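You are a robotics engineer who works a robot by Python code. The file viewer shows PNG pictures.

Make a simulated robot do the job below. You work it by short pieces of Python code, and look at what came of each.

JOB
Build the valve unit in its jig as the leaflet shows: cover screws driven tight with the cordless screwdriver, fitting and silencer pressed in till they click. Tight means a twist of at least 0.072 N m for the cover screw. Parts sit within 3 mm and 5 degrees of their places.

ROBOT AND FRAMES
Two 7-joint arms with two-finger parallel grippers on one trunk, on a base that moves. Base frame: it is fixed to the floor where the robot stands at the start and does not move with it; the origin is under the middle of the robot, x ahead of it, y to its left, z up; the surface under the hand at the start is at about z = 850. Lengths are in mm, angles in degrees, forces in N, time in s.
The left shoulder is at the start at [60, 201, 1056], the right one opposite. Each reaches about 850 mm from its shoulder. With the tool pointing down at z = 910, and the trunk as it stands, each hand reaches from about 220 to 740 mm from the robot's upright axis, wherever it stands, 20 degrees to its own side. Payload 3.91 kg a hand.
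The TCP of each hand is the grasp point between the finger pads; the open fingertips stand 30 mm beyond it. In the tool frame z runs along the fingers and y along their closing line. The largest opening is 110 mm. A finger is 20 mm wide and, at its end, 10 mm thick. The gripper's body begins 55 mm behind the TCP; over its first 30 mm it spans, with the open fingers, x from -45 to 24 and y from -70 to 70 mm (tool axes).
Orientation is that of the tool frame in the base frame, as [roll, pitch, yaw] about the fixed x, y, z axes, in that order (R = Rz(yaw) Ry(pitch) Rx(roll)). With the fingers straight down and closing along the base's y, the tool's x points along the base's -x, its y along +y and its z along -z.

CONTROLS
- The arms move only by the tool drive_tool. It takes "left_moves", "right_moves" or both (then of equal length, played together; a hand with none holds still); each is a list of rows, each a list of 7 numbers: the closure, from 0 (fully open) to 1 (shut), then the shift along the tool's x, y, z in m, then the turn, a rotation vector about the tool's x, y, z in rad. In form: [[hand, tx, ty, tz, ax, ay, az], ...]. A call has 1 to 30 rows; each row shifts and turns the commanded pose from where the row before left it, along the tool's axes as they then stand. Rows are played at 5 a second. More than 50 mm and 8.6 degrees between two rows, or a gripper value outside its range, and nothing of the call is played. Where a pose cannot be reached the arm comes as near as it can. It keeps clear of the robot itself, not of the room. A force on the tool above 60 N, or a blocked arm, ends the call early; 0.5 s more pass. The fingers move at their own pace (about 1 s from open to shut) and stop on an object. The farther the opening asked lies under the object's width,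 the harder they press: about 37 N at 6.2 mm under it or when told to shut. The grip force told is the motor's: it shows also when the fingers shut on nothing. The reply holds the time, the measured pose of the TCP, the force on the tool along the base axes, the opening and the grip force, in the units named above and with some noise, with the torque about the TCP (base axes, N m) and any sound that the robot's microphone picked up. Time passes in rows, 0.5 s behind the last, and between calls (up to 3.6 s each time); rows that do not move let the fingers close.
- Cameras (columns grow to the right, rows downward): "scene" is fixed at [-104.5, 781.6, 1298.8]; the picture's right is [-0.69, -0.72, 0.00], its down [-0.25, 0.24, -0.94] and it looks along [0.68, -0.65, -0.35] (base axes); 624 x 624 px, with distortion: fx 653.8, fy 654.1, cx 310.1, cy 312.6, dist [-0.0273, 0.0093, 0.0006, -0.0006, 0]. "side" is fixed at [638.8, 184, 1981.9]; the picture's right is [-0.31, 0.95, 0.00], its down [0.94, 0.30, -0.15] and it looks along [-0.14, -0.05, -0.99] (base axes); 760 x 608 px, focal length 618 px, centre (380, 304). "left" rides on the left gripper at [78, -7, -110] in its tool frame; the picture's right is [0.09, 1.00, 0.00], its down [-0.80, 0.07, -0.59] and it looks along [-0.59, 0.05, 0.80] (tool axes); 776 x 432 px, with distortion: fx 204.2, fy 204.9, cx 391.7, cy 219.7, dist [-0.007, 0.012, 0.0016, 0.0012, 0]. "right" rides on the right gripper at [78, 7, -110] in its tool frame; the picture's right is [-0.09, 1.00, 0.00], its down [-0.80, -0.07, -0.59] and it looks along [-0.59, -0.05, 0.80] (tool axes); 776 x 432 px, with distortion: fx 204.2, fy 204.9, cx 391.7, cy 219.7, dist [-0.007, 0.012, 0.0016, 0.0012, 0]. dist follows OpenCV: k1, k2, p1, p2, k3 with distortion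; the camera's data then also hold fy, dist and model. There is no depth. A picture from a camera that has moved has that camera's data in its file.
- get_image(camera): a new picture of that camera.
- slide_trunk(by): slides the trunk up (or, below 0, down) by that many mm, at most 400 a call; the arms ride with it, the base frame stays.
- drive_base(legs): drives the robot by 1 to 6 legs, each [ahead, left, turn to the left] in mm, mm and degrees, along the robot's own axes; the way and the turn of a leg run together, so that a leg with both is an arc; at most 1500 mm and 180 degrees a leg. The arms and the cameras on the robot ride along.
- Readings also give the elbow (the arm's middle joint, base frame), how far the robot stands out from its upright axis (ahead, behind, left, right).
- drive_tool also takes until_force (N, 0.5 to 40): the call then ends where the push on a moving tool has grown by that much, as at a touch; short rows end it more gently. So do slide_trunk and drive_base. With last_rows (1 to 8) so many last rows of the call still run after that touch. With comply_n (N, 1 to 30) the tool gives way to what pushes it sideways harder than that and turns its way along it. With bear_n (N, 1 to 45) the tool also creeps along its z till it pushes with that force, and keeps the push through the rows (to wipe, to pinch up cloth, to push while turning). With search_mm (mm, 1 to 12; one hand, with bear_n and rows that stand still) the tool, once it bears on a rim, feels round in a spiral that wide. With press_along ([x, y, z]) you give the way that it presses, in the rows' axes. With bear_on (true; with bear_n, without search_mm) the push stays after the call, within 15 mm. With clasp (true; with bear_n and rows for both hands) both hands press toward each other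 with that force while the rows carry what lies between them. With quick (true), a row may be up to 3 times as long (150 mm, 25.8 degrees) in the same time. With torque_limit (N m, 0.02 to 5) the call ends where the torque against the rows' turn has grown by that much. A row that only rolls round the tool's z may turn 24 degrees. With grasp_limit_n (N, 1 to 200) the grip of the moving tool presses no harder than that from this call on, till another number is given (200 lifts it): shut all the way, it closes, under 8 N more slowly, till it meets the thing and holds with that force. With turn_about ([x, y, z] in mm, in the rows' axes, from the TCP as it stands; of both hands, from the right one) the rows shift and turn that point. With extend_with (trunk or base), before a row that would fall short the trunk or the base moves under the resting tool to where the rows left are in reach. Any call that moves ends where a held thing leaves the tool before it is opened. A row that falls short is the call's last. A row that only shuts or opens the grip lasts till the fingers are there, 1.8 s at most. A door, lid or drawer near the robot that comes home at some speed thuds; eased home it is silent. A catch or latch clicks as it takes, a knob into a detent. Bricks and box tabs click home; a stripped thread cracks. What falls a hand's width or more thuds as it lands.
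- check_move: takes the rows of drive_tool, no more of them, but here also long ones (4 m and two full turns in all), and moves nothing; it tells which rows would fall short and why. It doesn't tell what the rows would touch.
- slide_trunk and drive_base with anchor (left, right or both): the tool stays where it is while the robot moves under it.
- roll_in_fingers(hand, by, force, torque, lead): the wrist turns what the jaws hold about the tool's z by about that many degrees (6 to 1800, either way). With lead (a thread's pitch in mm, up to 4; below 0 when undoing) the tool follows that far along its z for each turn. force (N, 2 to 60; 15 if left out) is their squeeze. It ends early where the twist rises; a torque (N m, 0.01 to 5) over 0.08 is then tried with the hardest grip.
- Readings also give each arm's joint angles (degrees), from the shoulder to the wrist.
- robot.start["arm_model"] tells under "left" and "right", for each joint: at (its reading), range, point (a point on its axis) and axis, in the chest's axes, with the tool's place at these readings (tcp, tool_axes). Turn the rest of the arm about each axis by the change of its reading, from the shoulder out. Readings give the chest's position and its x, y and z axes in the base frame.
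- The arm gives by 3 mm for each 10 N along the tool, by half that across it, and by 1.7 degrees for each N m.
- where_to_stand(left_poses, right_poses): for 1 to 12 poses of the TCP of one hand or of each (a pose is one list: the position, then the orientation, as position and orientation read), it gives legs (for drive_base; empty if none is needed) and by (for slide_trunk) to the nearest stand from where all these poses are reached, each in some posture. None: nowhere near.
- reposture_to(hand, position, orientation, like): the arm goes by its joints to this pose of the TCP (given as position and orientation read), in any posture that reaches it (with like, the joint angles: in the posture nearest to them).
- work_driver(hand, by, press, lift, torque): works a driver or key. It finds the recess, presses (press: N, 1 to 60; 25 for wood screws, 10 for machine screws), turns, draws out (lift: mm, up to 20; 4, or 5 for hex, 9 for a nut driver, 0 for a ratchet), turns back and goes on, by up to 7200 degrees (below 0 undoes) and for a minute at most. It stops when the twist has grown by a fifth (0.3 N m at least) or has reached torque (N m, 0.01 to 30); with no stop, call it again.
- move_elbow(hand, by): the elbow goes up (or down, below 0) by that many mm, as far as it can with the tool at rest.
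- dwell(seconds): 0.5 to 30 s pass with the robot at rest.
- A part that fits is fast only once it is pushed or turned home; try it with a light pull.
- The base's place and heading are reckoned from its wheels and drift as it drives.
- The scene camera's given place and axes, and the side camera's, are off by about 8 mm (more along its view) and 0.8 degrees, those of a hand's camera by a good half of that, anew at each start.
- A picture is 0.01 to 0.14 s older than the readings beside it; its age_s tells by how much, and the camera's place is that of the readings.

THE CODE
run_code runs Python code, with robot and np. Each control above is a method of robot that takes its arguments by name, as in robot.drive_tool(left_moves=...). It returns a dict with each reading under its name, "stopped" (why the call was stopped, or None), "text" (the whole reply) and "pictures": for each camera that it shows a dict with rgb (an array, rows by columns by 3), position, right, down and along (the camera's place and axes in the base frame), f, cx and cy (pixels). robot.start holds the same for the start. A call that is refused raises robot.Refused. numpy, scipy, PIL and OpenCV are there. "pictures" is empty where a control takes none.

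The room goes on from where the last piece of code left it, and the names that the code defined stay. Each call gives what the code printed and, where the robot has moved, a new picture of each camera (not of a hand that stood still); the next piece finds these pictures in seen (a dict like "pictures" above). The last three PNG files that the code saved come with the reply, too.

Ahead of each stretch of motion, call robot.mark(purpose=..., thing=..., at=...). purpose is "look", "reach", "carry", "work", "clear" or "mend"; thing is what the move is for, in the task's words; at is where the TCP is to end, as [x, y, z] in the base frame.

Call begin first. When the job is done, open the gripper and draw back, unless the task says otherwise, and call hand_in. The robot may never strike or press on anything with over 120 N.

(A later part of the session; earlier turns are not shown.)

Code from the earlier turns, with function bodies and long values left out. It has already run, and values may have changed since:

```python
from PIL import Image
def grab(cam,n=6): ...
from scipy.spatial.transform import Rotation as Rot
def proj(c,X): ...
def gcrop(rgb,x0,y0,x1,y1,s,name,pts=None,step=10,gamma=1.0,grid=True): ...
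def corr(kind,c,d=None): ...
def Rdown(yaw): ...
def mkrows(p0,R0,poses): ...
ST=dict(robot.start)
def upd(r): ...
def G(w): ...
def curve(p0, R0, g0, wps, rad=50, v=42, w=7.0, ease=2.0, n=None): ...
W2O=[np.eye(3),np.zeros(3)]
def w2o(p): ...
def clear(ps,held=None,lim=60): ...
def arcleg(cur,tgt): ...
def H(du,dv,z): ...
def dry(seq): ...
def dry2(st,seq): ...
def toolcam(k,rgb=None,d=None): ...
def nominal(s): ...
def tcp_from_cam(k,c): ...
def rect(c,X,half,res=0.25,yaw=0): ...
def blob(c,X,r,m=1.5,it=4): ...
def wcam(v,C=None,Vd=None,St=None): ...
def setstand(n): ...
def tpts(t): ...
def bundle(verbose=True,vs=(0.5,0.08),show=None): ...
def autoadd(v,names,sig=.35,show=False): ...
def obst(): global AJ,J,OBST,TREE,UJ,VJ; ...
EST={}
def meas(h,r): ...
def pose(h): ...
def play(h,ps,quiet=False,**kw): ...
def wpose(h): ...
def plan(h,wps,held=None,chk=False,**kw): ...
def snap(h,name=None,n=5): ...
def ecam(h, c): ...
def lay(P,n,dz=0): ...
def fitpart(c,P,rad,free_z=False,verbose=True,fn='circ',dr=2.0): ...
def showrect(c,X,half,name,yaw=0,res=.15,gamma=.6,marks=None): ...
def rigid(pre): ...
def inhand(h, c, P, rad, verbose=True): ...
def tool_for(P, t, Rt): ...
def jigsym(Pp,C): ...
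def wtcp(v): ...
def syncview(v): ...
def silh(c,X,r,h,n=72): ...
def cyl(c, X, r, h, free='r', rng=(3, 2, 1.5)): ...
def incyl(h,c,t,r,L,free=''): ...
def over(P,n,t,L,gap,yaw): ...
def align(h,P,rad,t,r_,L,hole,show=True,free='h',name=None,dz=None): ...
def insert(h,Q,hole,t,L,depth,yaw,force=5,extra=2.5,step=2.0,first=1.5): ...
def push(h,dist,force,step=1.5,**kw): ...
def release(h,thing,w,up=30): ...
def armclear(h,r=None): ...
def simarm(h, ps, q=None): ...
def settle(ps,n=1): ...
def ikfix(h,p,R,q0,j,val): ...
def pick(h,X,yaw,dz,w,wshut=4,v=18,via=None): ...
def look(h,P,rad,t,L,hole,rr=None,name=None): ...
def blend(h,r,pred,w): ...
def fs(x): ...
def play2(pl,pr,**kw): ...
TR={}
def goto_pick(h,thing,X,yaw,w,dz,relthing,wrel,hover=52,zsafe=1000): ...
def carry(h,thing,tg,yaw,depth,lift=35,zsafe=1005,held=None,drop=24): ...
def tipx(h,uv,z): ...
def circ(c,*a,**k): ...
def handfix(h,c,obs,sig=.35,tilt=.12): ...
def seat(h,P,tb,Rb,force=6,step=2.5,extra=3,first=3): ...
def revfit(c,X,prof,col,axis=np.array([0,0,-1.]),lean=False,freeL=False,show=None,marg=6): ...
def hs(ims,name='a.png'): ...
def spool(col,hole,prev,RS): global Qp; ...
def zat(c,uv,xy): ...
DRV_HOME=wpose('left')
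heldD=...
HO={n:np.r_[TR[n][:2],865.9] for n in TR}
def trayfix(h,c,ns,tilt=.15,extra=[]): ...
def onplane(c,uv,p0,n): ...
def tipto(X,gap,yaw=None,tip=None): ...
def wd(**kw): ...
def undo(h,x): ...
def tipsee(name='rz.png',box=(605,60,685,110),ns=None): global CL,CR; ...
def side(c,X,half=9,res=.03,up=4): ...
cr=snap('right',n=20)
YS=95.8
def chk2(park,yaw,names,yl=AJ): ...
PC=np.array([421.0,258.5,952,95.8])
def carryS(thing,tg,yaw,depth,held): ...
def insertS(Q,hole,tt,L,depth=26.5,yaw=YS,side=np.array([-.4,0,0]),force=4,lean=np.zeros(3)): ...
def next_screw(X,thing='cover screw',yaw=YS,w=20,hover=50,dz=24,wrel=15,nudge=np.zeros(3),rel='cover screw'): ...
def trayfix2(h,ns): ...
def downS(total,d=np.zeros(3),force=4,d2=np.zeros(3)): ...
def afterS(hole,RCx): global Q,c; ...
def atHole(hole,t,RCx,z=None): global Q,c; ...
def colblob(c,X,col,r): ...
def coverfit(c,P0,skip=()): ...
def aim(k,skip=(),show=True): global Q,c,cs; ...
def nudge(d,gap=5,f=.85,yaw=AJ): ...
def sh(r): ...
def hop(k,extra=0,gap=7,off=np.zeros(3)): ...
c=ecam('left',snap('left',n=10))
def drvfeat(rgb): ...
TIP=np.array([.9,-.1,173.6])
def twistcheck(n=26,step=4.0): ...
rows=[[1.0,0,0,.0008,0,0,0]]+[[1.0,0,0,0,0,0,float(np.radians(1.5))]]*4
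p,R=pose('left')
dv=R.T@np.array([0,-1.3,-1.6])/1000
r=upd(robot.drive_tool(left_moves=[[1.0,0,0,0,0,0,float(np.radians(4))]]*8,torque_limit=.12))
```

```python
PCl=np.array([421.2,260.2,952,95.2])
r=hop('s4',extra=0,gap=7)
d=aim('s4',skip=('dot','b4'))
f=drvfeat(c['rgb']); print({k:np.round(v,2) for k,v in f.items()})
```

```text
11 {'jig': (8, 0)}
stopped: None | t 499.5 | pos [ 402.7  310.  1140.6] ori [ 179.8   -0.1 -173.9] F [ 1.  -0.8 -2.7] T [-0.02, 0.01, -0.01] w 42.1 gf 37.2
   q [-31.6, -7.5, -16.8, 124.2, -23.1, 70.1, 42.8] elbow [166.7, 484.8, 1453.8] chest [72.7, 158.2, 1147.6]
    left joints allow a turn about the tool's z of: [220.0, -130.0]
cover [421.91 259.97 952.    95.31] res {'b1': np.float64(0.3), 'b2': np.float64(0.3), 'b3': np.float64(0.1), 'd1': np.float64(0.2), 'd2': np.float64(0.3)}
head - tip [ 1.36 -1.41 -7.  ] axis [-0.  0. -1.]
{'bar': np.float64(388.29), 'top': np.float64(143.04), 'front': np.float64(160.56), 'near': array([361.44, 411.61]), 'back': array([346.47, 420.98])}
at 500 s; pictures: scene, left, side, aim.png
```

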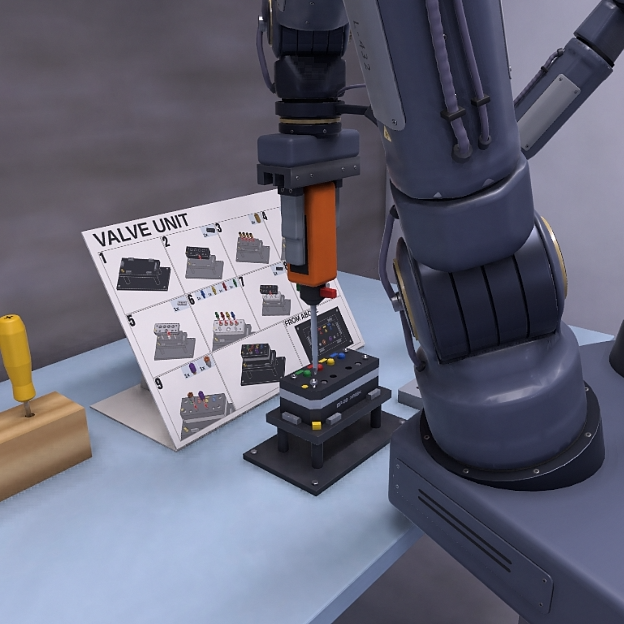

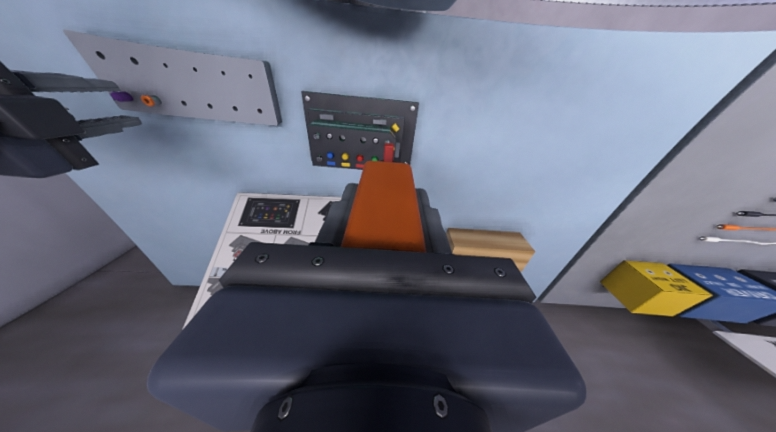

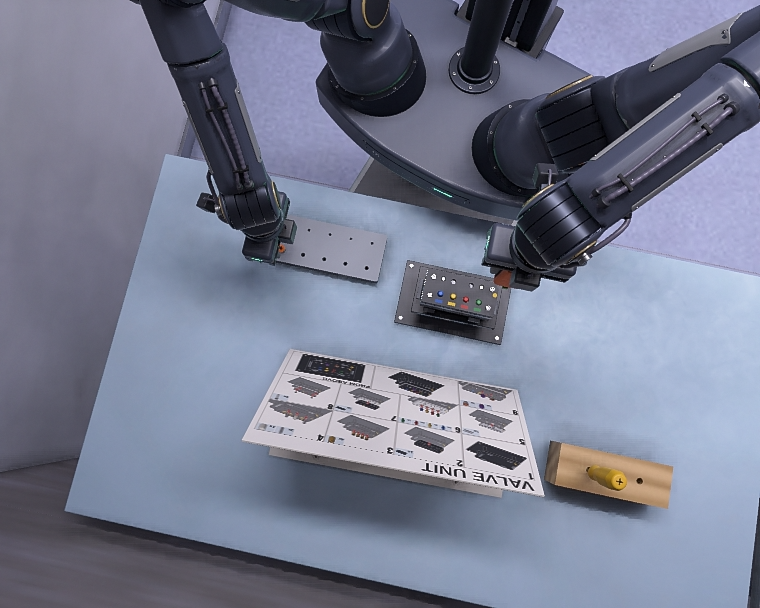

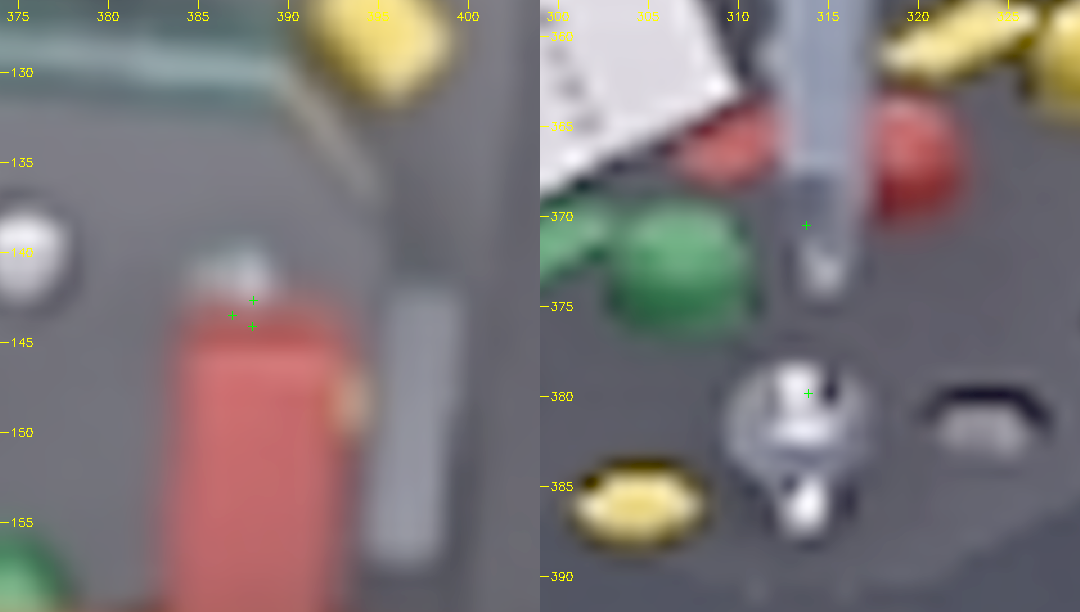

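```python
r=nudge(np.array([2.4,-.7,d[2]]),gap=5,f=.75)
d=aim('s4',skip=('dot','b4'))
```

```text
stopped: None | t 500.5 | pos [ 404.1  307.1 1139.4] ori [ 179.8   -0.1 -173.9] F [-0.2 -0.8 -3.2] T [0.0, -0.02, 0.03] w 42.1 gf 37.2
   q [-31.6, -6.9, -16.8, 123.9, -23.0, 69.7, 42.8] elbow [168.8, 485.1, 1453.2] chest [72.7, 158.2, 1147.6]
    left joints allow a turn about the tool's z of: [220.0, -130.0]
cover [421.04 260.69 952.    95.43] res {'b1': np.float64(0.3), 'b2': np.float64(0.2), 'b3': np.float64(0.2), 'd1': np.float64(0.2), 'd2': np.float64(0.3)}
head - tip [-1.1   0.38 -5.28] axis [-0.  0. -1.]
at 501 s; pictures: scene, side, aim.png
```

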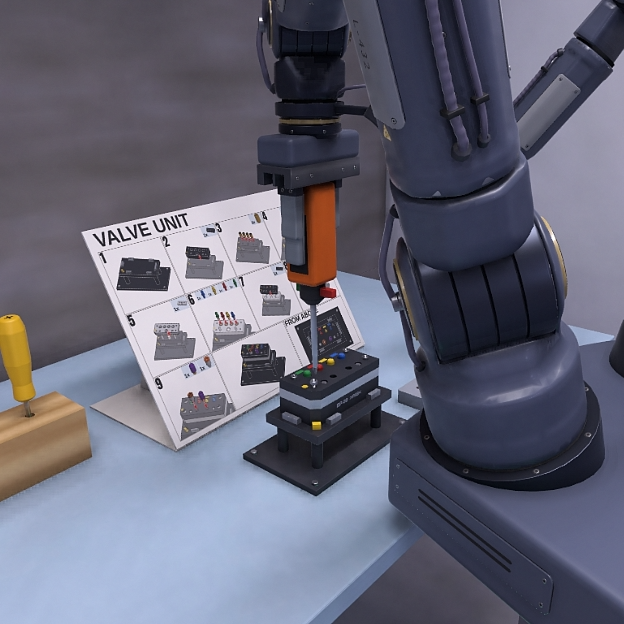

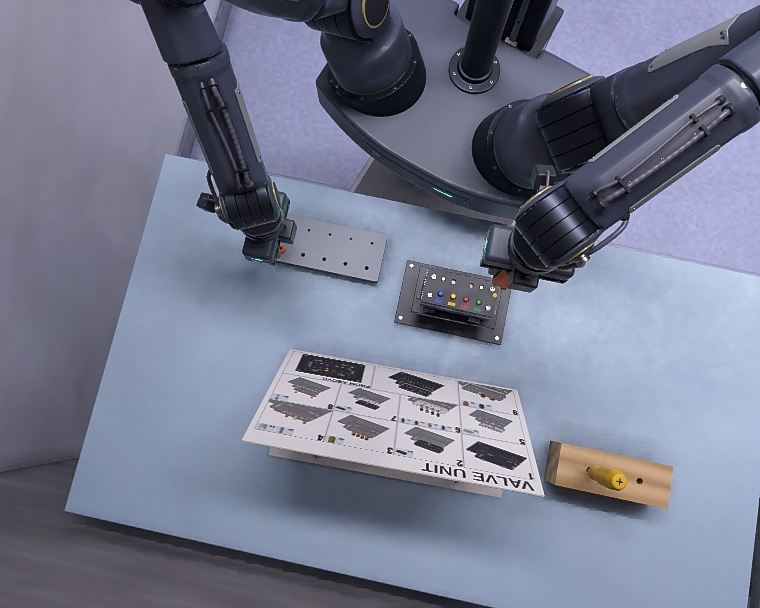

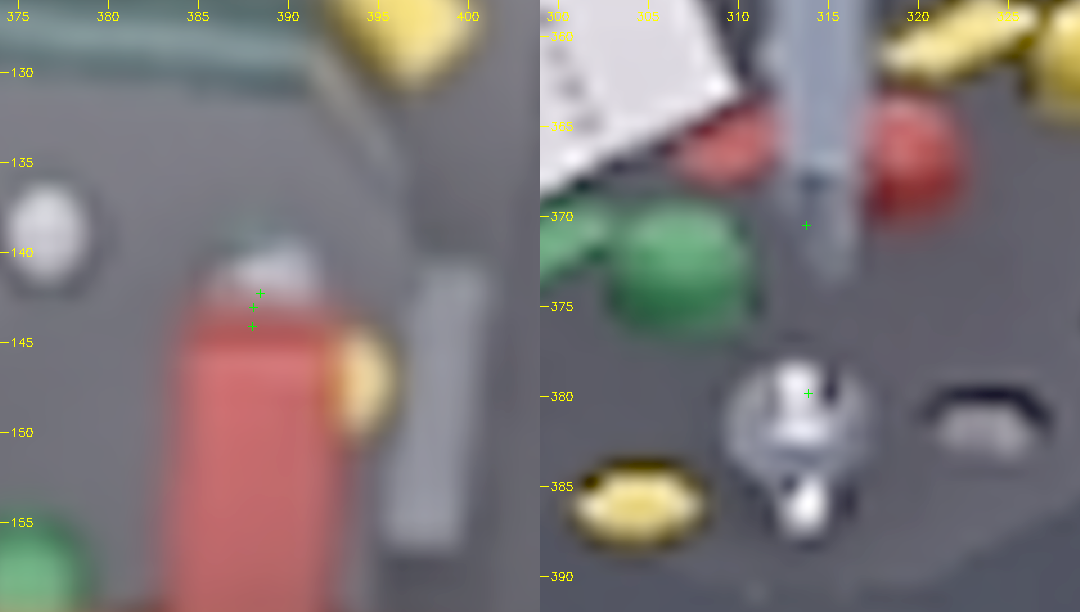

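```python
r=nudge(np.array([1.0,1.0,d[2]]),gap=4.5,f=.8)
d=aim('s4',skip=('dot','b4'))
```

```text
stopped: None | t 501.5 | pos [ 404.9  308.8 1139.9] ori [ 179.8   -0.1 -173.9] F [ 0.4 -0.2 -2.6] T [0.0, 0.0, -0.04] w 42.1 gf 37.0
   q [-31.4, -6.9, -17.1, 124.1, -23.1, 69.5, 42.5] elbow [168.8, 485.1, 1453.2] chest [72.7, 158.2, 1147.6]
    left joints allow a turn about the tool's z of: [220.0, -130.0]
cover [421.49 259.87 952.    95.3 ] res {'b1': np.float64(0.2), 'b2': np.float64(0.2), 'b3': np.float64(0.1), 'd1': np.float64(0.2), 'd2': np.float64(0.3)}
head - tip [-1.15 -1.14 -5.13] axis [-0.  0. -1.]
at 502 s; pictures: scene, side, aim.png
```

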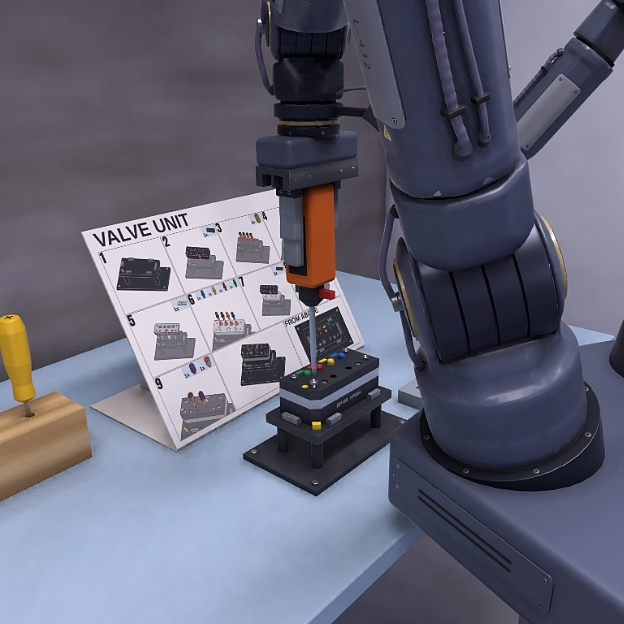

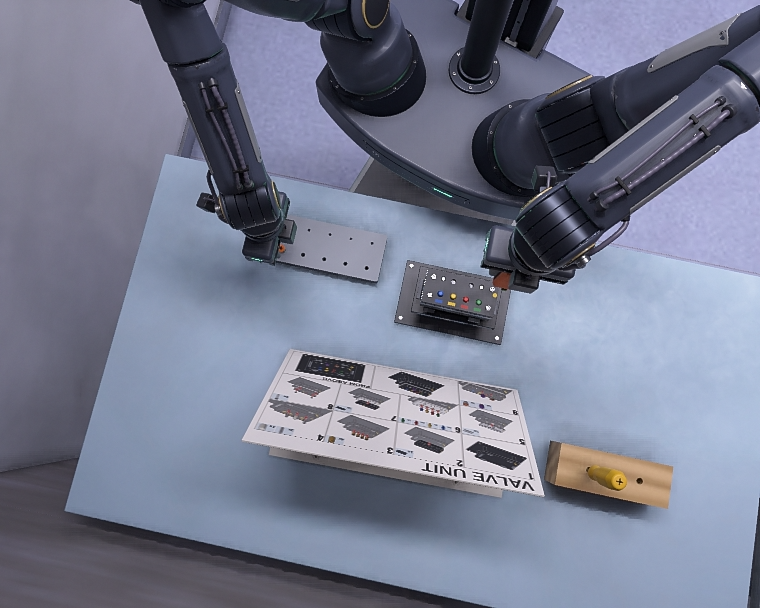

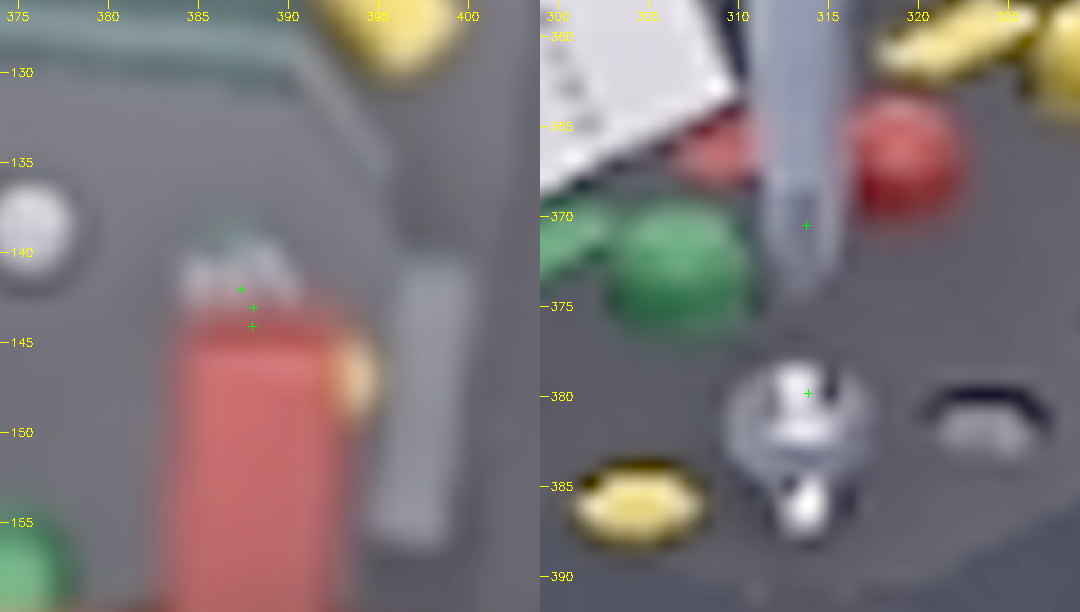

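```python
robot.mark(purpose='work',thing='cover screw',at=list(map(float,pose('left')[0]-[0,0,12])))
r=wd(by=7200,press=14,lift=4,torque=0.12)
cs=corr('scene',grab('scene',16)); gcrop(cs['rgb'],280,355,340,400,17,'sz.png',step=5,gamma=.6,pts=proj(cs,[lay(PC,'s4',3.1),lay(PC,'s4',0)]))
```

```text
stopped: the bit climbs out: the screw is home, or wants a harder push | t 526.4 | pos [ 399.3  308.1 1125.8] ori [ 179.6    2.5 -173.9] F [ 0.4  0.  -3.1] T [0.01, 0.01, -0.02] w 41.7 gf 36.9
   q [-31.0, -7.7, -15.5, 127.9, -25.5, 65.4, 45.9] elbow [162.2, 485.3, 1453.3] chest [72.6, 158.2, 1147.7]
    turned: 0.0 / stopped: the bit climbs out: the screw is home, or wants a harder push
at 526 s; pictures: scene, right, left, side, sz.png
```

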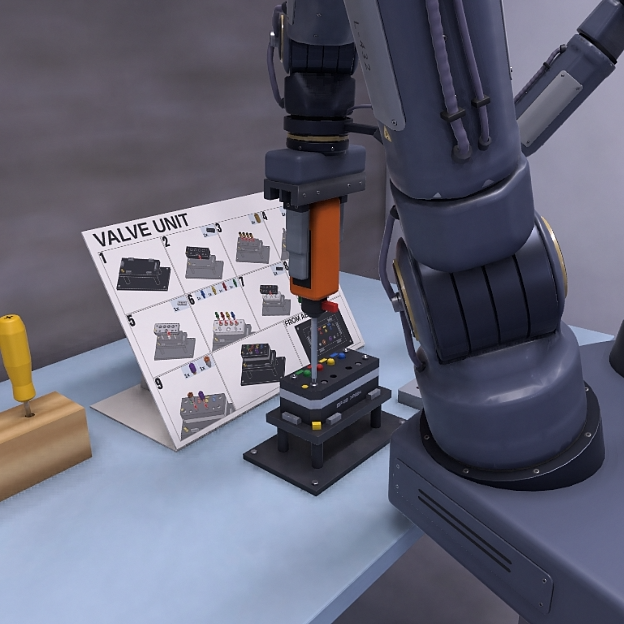

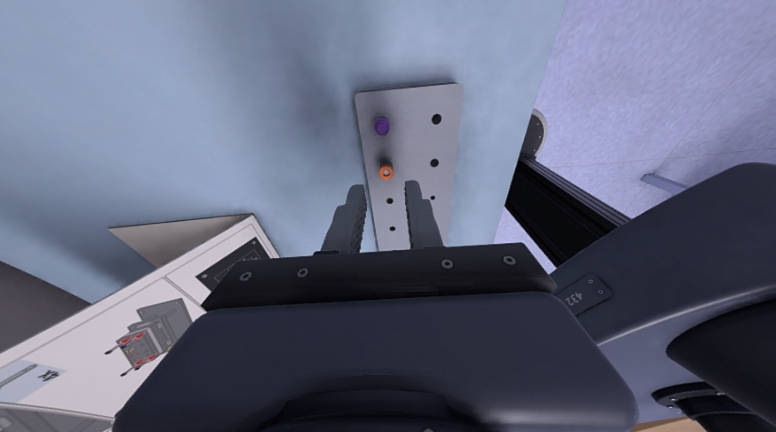

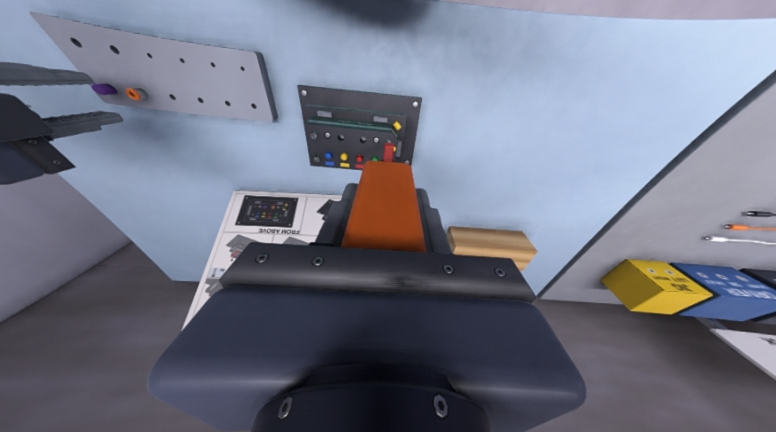

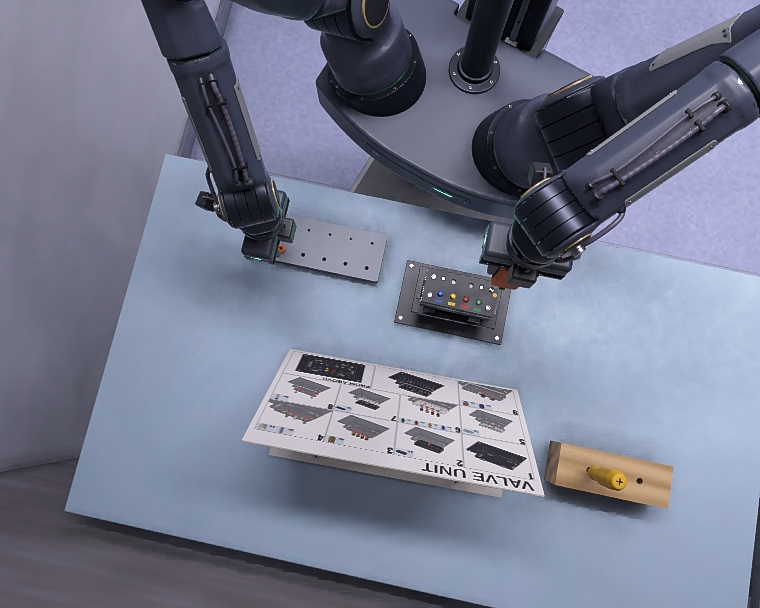

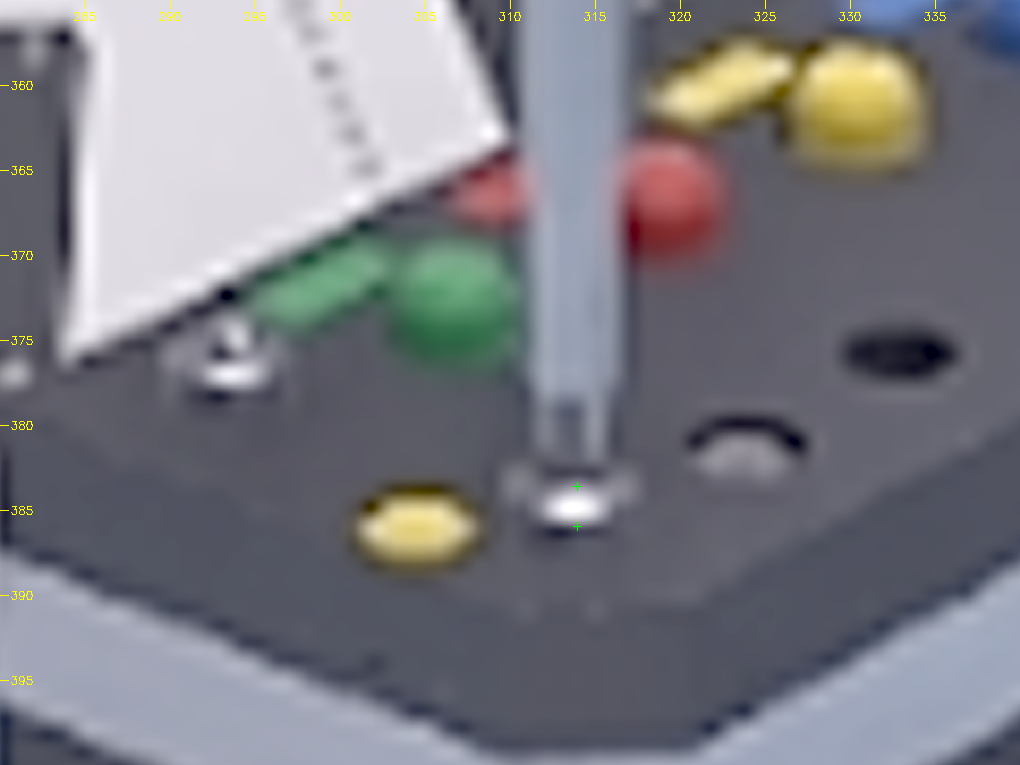

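```python
robot.mark(purpose='work',thing='cover screw',at=list(map(float,pose('left')[0]-[0,0,1])))
r=upd(robot.drive_tool(left_moves=[[1.0,0,0,0,0,0,0]]*3,bear_n=6.5)); sh(r); print(r['left_orientation'])
r=upd(robot.drive_tool(left_moves=[[1.0,0,0,0,0,0,float(np.radians(4))]]*24,torque_limit=.12,turn_about=list(map(float,TIP)))); sh(r); print(r['left_orientation'])
blend('left',r,None,1)
```

```text
527.2 [400.0, 307.3, 1123.6] F [-0.1, -0.7, 3.6] [-0.05, -0.12, -0.41] T [0.0, 0.0, 0.05] 41.7 ["left joints allow a turn about the tool's z of: [220.0, -130.0]"]
[179.8, 2.5, -173.7]
528.0 [400.7, 308.5, 1125.0] F [0.3, -0.6, -1.8] None T [-0.11, 0.05, 0.01] 41.7 ["left joints allow a turn about the tool's z of: [220.0, -130.0]", 'stopped in row 2 (left hand): the torque grew by the amount asked; the commanded pose is now the measured one']
[-180.0, 2.4, -173.6]
at 528 s; pictures: scene, side
```

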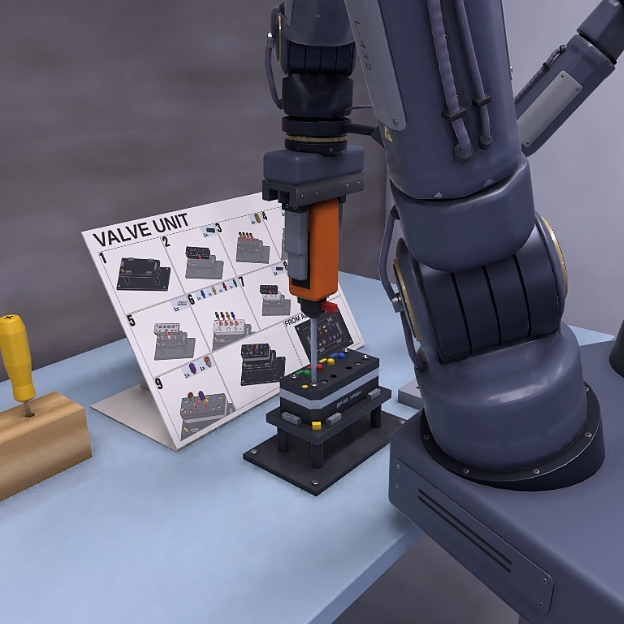

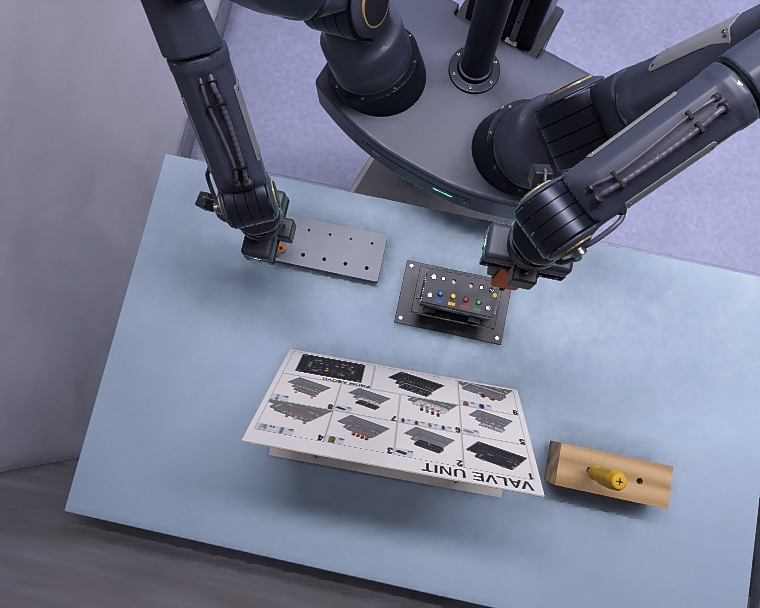

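```python
EST['right']=meas('right',ST); print(wpose('right'))
c=trayfix2('right',['pin1','pin2','sc4','yellow'])
for k,rr in(('fit',7.6),('sil',6.3)):
    u=proj(c,TR[k])[0]; globals()['im'+k]=gcrop(c['rgb'],u[0]-18,u[1]-20,u[0]+18,u[1]+16,15,None,gamma=.7,step=5,pts=proj(c,[TR[k],HO[k]]))
    o=circ(c,TR[k],rr,1.5); print(k,o[1],o[2:])
Image.fromarray(np.hstack([imfit[:530,:530],imsil[:530,:530]])).save('rz.png')
print(DRV_HOME, wpose('left'))
print({k:np.round(v,2) for k,v in drvfeat(snap('left',n=10)['rgb']).items()})
gcrop(ecam('right',cr)['rgb'],485,135,570,180,12,'h.png',gamma=.7)
```

```text
(array([ 430.18,  -85.45, 1050.98]), array([[-0.67, -0.74, -0.  ],
       [-0.74,  0.67,  0.  ],
       [ 0.  ,  0.  , -1.  ]]))
hand fix [ 1.09  1.3  -1.85 -0.01 -0.01  0.36] res [ 0.9  0.3 -5.7  0.9  0.6 -0.8 -0.4 -0.5]
fit [429.32 -70.63 881.94] (np.float64(8.128141260100204), np.float64(0.2583315948762941))
sil [ 433.35 -111.56  883.71] (np.float64(6.647966818785866), np.float64(0.260756518422484))
(array([ 625.75,  639.23, 1027.38]), array([[-0.99, -0.1 ,  0.01],
       [-0.1 ,  0.99, -0.  ],
       [-0.01, -0.  , -1.  ]])) (array([ 398.99,  308.64, 1125.  ]), array([[-0.99, -0.1 ,  0.04],
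       [-0.1 ,  0.99,  0.01],
       [-0.04,  0.01, -1.  ]]))
{'bar': np.float64(388.29), 'top': np.float64(142.7), 'front': np.float64(160.46), 'near': array([361.3 , 411.64]), 'back': array([346.46, 420.99])}
at 528 s; pictures: rz.png, h.png
```

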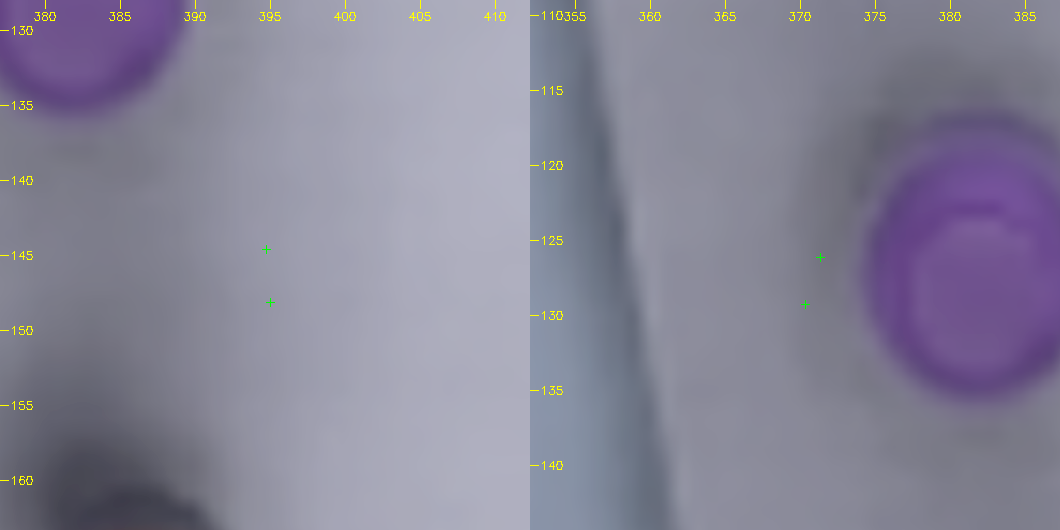

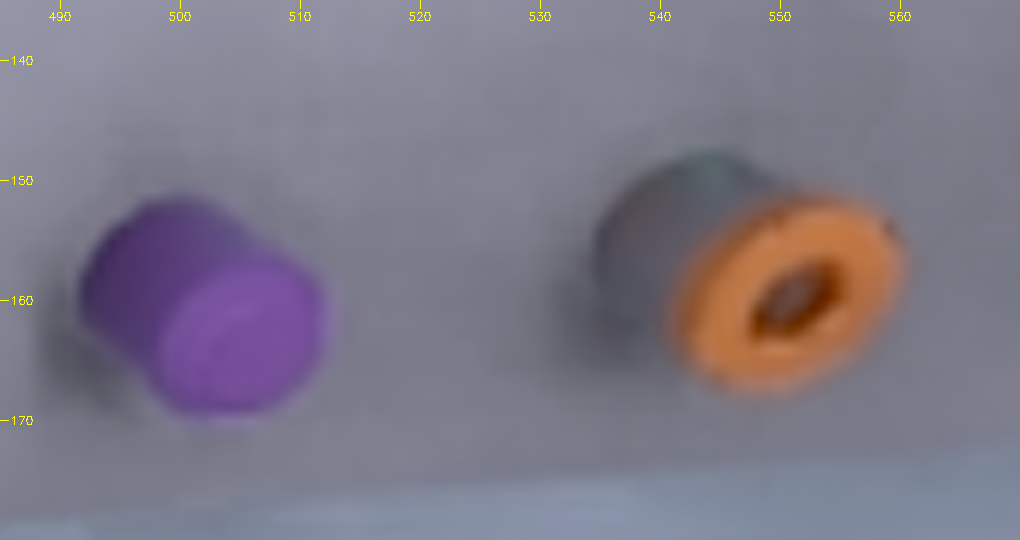

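```python
print(r['right_position'],r['right_orientation'],ST['right_position'])
EST['right']=(np.array(r['right_position'],float),Rot.from_euler('xyz',r['right_orientation'],degrees=True).as_matrix()); print(wpose('right'))
c=trayfix2('right',['pin1','pin2','sc4','yellow'])
for k,rr in(('fit',7.6),('sil',6.3)):
    u=proj(c,TR[k])[0]; globals()['im'+k]=gcrop(c['rgb'],u[0]-18,u[1]-20,u[0]+18,u[1]+16,15,None,gamma=.7,step=5,pts=proj(c,[TR[k],HO[k]]))
    o=circ(c,TR[k],rr,1.5); print(k,o[1],o[2:])
Image.fromarray(np.hstack([imfit[:530,:530],imsil[:530,:530]])).save('rz.png')
```

```text
[432.9, -71.8, 955.3] [179.8, 0.1, -83.8] [432.9, -71.8, 955.3]
(array([429.87, -71.77, 955.3 ]), array([[ 0.1 , -0.99, -0.  ],
       [-0.99, -0.1 ,  0.  ],
       [-0.  ,  0.  , -1.  ]]))
hand fix [-1.1  -0.54 -2.75 -0.02 -0.02  0.2 ] res [-0.3  0.1 -0.   0.2  2.3 -1.7 -0.3  0.2]
fit [428.03 -71.58 881.94] (np.float64(7.000968497809814), np.float64(0.19003221549779528))
sil [ 432.16 -111.76  883.71] (np.float64(6.231175000279801), np.float64(0.07436040224860763))
at 528 s; pictures: rz.png
```

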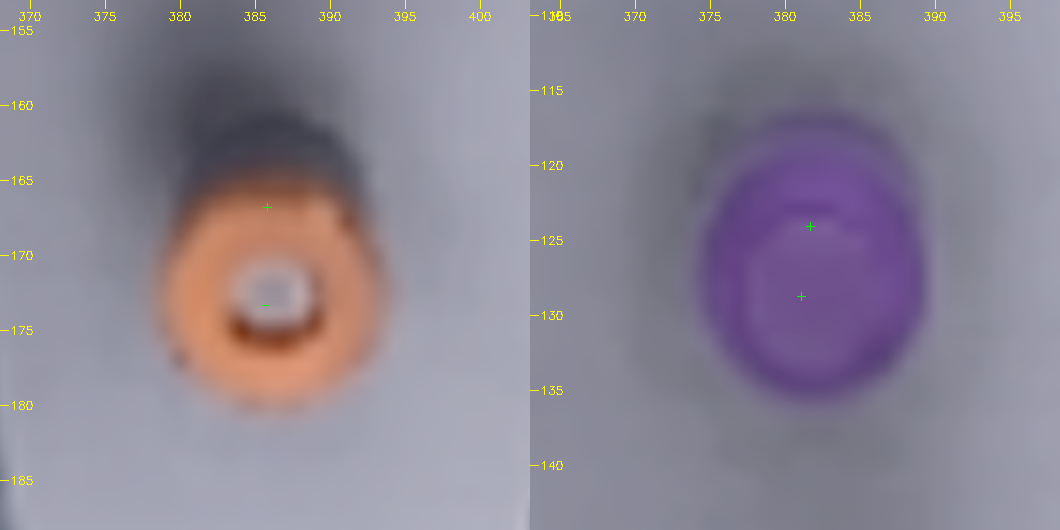

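```python
c=trayfix2('right',['pin1','pin2','yellow','green'])
XF=circ(c,TR['fit'],7.4,1.5)[1]; XS=circ(c,TR['sil'],6.3,1.5)[1]; print(XF,XS,wpose('right')[0])
TIP=np.array([1.8,-.3,172.0])
HB=np.array([628.2,639.2,916.7])
pL,RL=wpose('left'); tgL=tipto(HB,26,AJ)
pl=[(w2o(pL+[0,0,3]),W2O[0]@RL,1.0),(w2o(pL+[0,0,8]),W2O[0]@RL,1.0)]
pl+=curve(pl[-1][0],pl[-1][1],1.0,[(w2o(pL+[4,0,40]),W2O[0]@Rdown(AJ),1.0,20),(w2o(np.array([490,570,1165.])),W2O[0]@Rdown(AJ),1.0,90),(w2o(np.r_[tgL[:2],1150]),W2O[0]@Rdown(AJ),1.0,25),(w2o(tgL),W2O[0]@Rdown(AJ),1.0)],v=40)
print(len(pl),clear(pl[2:],heldD)); pl=settle(pl,2)
pr=plan('right',[(XF+[-.4,0,40],YS,G(30),8),(XF+[-.4,0,20],YS,G(30))],v=12)
pr=pr+[pr[-1]]+[(pr[-1][0],pr[-1][1],G(8))]*7
n=max(len(pl),len(pr)); pl+=[pl[-1]]*(n-len(pl)); pr+=[pr[-1]]*(n-len(pr))
tx=robot.check_move(left_moves=mkrows(*pose('left'),pl),right_moves=mkrows(*pose('right'),pr))['text']; print(n,tx)
```

```text
hand fix [ 0.25  0.    0.29 -0.01 -0.   -0.1 ] res [-0.  -0.1  0.1  0.1  0.   0.1 -0.1 -0.1]
[428.29 -71.45 881.94] [ 432.35 -111.72  883.71] [429.02 -72.31 952.84]
16 {'jig': (13, 0), 'block': (18, 13), 'yellowdrv': (48, 10)}
7 rows; clear {'tray': (1, 6), 'table': (25, 6)}
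18 every row is in reach
at 528 s; pictures: scene, side
```

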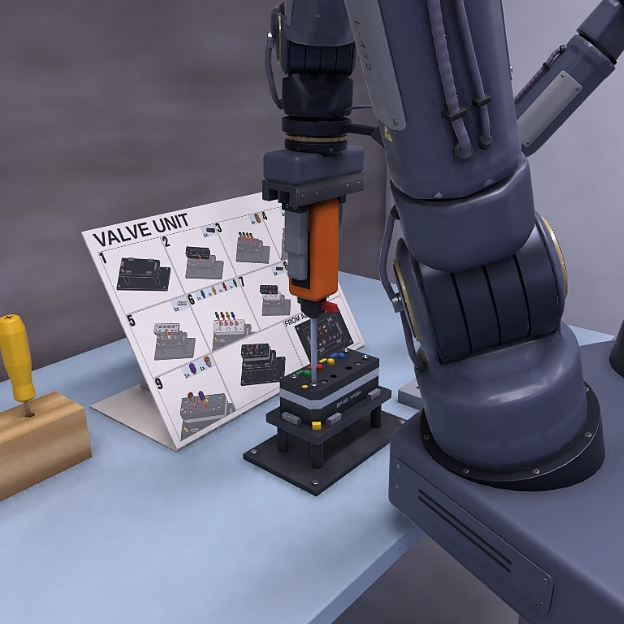

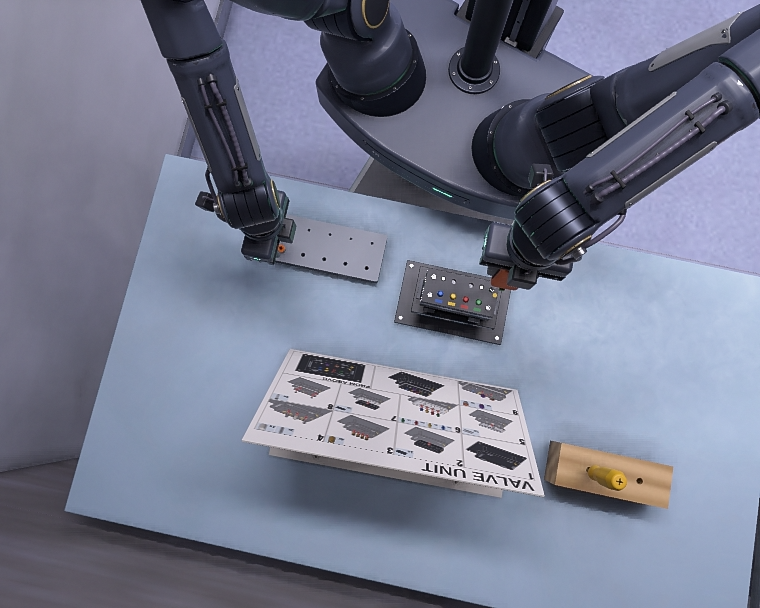

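```python
robot.mark(purpose='carry',thing='cordless screwdriver',at=list(map(float,w2o(DRV_HOME[0]))))
r=play('left',pl)
c=ecam('left',snap('left',n=16)); p,R=wpose('left'); print(p)
gcrop(c['rgb'],300,90,460,200,7,'lz.png',pts=proj(c,[HB,p+R@TIP,p+R@TIP-[0,0,26]]),gamma=.7)
```

```text
stopped: None | t 532.3 | pos [ 631.   640.3 1113.1] ori [-179.9    0.  -174.1] F [ 0.   0.2 -3.5] T [-0.02, 0.01, 0.0] w 41.7 gf 37.2
   q [17.0, 36.2, -43.5, 57.3, 12.0, 78.2, -33.5] elbow [390.8, 444.5, 1381.1] chest [73.2, 160.0, 1146.3]
    left joints allow a turn about the tool's z of: [150.0, -220.0]
[ 630.3   639.65 1113.58]
at 532 s; pictures: scene, left, side, lz.png
```

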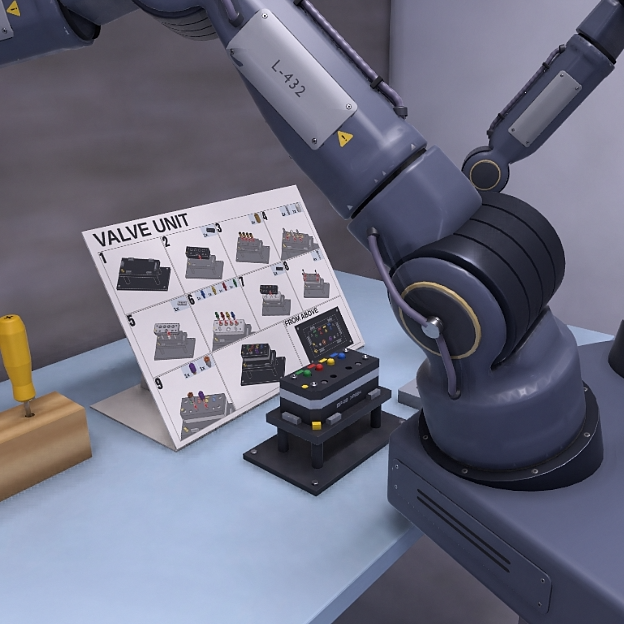

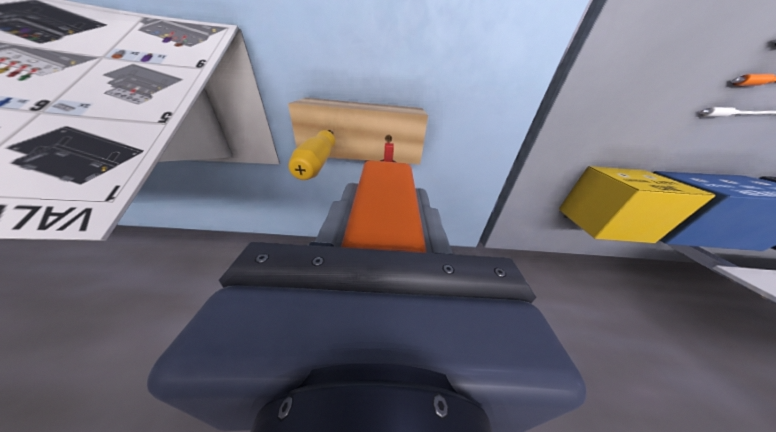

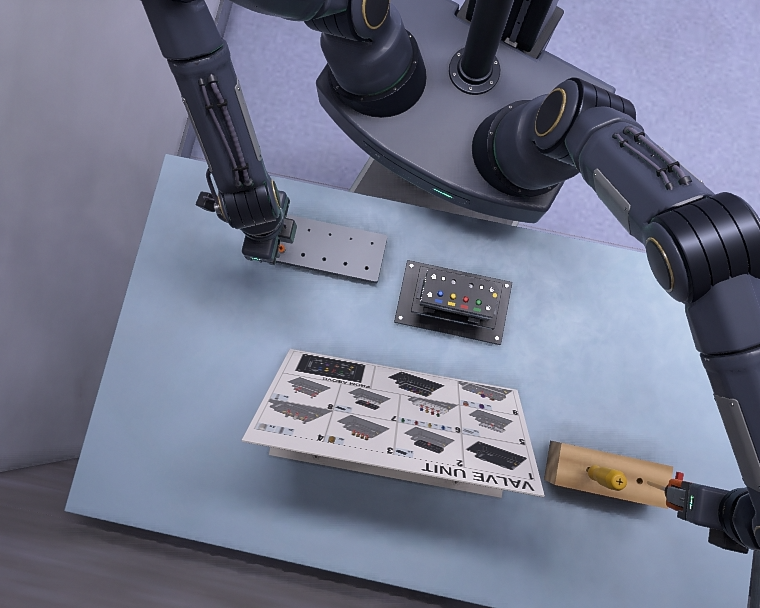

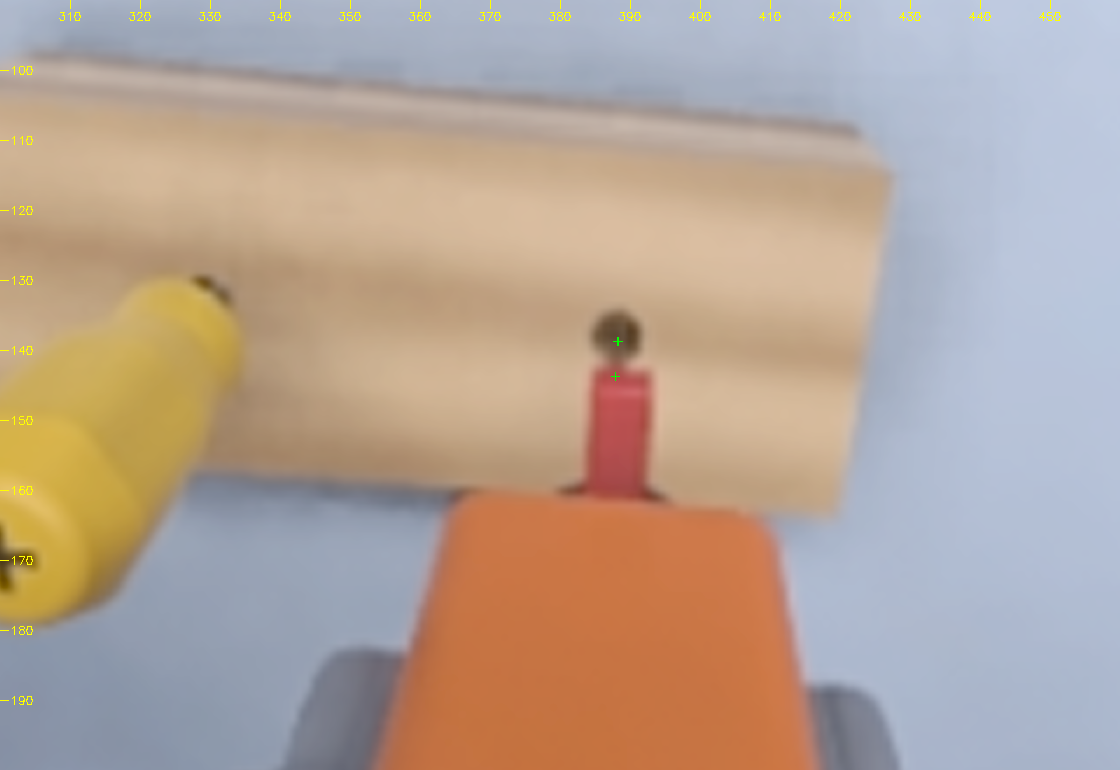

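```python
p,R=wpose('left')
zs=list(np.arange(p[2]-4,1034,-5.0))+[1031.5,1029.5,1028,1026.5,1025,1023.5,1022]
ps=[(w2o(np.r_[p[:2]+np.array([-.9,0])*min(1,(i+1)/3)+np.array([-.5,0])*np.clip((1085-z)/50,0,1),z]),W2O[0]@R,1.0) for i,z in enumerate(zs)]
r=play('left',ps,until_force=3.5); print(wpose('left')[0])
```

```text
stopped: None | t 537.2 | pos [ 628.8  638.7 1023.8] ori [ 179.8    0.5 -174.2] F [ 1.8  1.  -1.8] T [0.06, -0.18, 0.0] w 41.7 gf 36.9
   q [19.6, 40.8, -40.9, 66.1, 13.9, 64.6, -35.1] elbow [410.6, 452.8, 1362.0] chest [73.3, 160.1, 1146.3]
    left joints allow a turn about the tool's z of: [150.0, -230.0]
[ 628.67  639.09 1022.63]
at 537 s; pictures: scene, left, side
```

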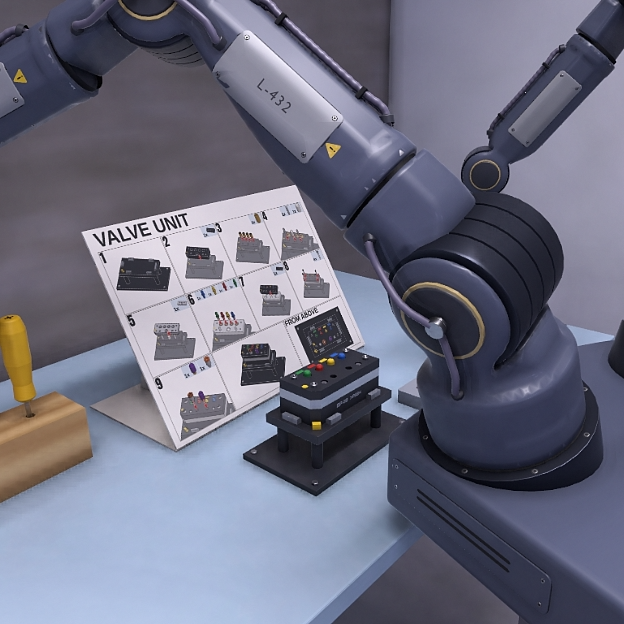

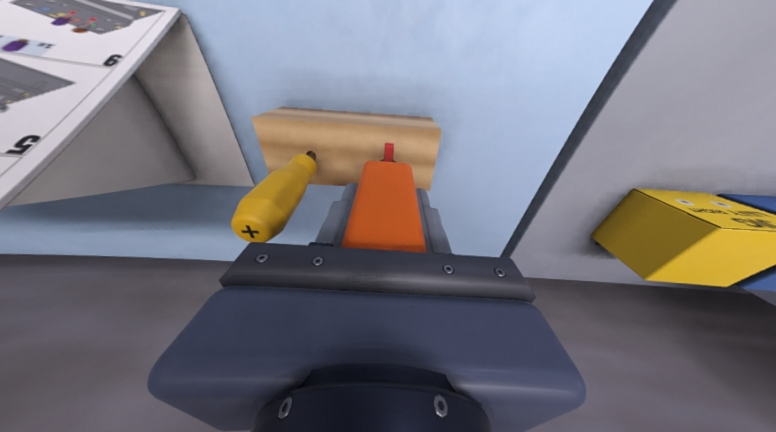

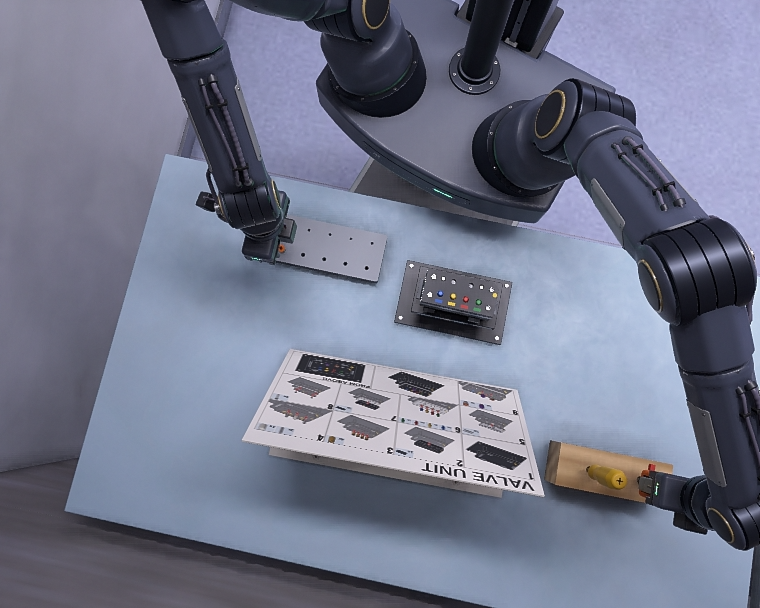

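```python
p,R=wpose('left')
ps=[(w2o(p+[.9,.4,-z]),W2O[0]@R,1.0) for z in (.8,1.8,2.8,3.8,4.8,5.8)]
r=play('left',ps,until_force=3); print(wpose('left')[0])
```

```text
stopped: stopped in row 3 (left hand): the force on the tool changed by as much as was asked; the commanded pose now lies on the row's line, as far along as the tool got | t 538.4 | pos [ 631.   638.4 1022.6] ori [ 179.9    0.1 -174.2] F [-1.6  0.  -1.4] T [0.08, -0.02, -0.01] w 41.7 gf 37.6
   q [19.9, 41.3, -40.7, 65.3, 13.9, 65.2, -35.0] elbow [409.6, 452.7, 1359.6] chest [72.9, 159.9, 1146.3]
    left joints allow a turn about the tool's z of: [150.0, -230.0] / stopped in row 3 (left hand): the force on the tool changed by as much as was asked; the commanded pose now lies on the row's line, as far along as the tool got
[ 630.44  637.74 1022.6 ]
at 538 s; pictures: scene, side
```

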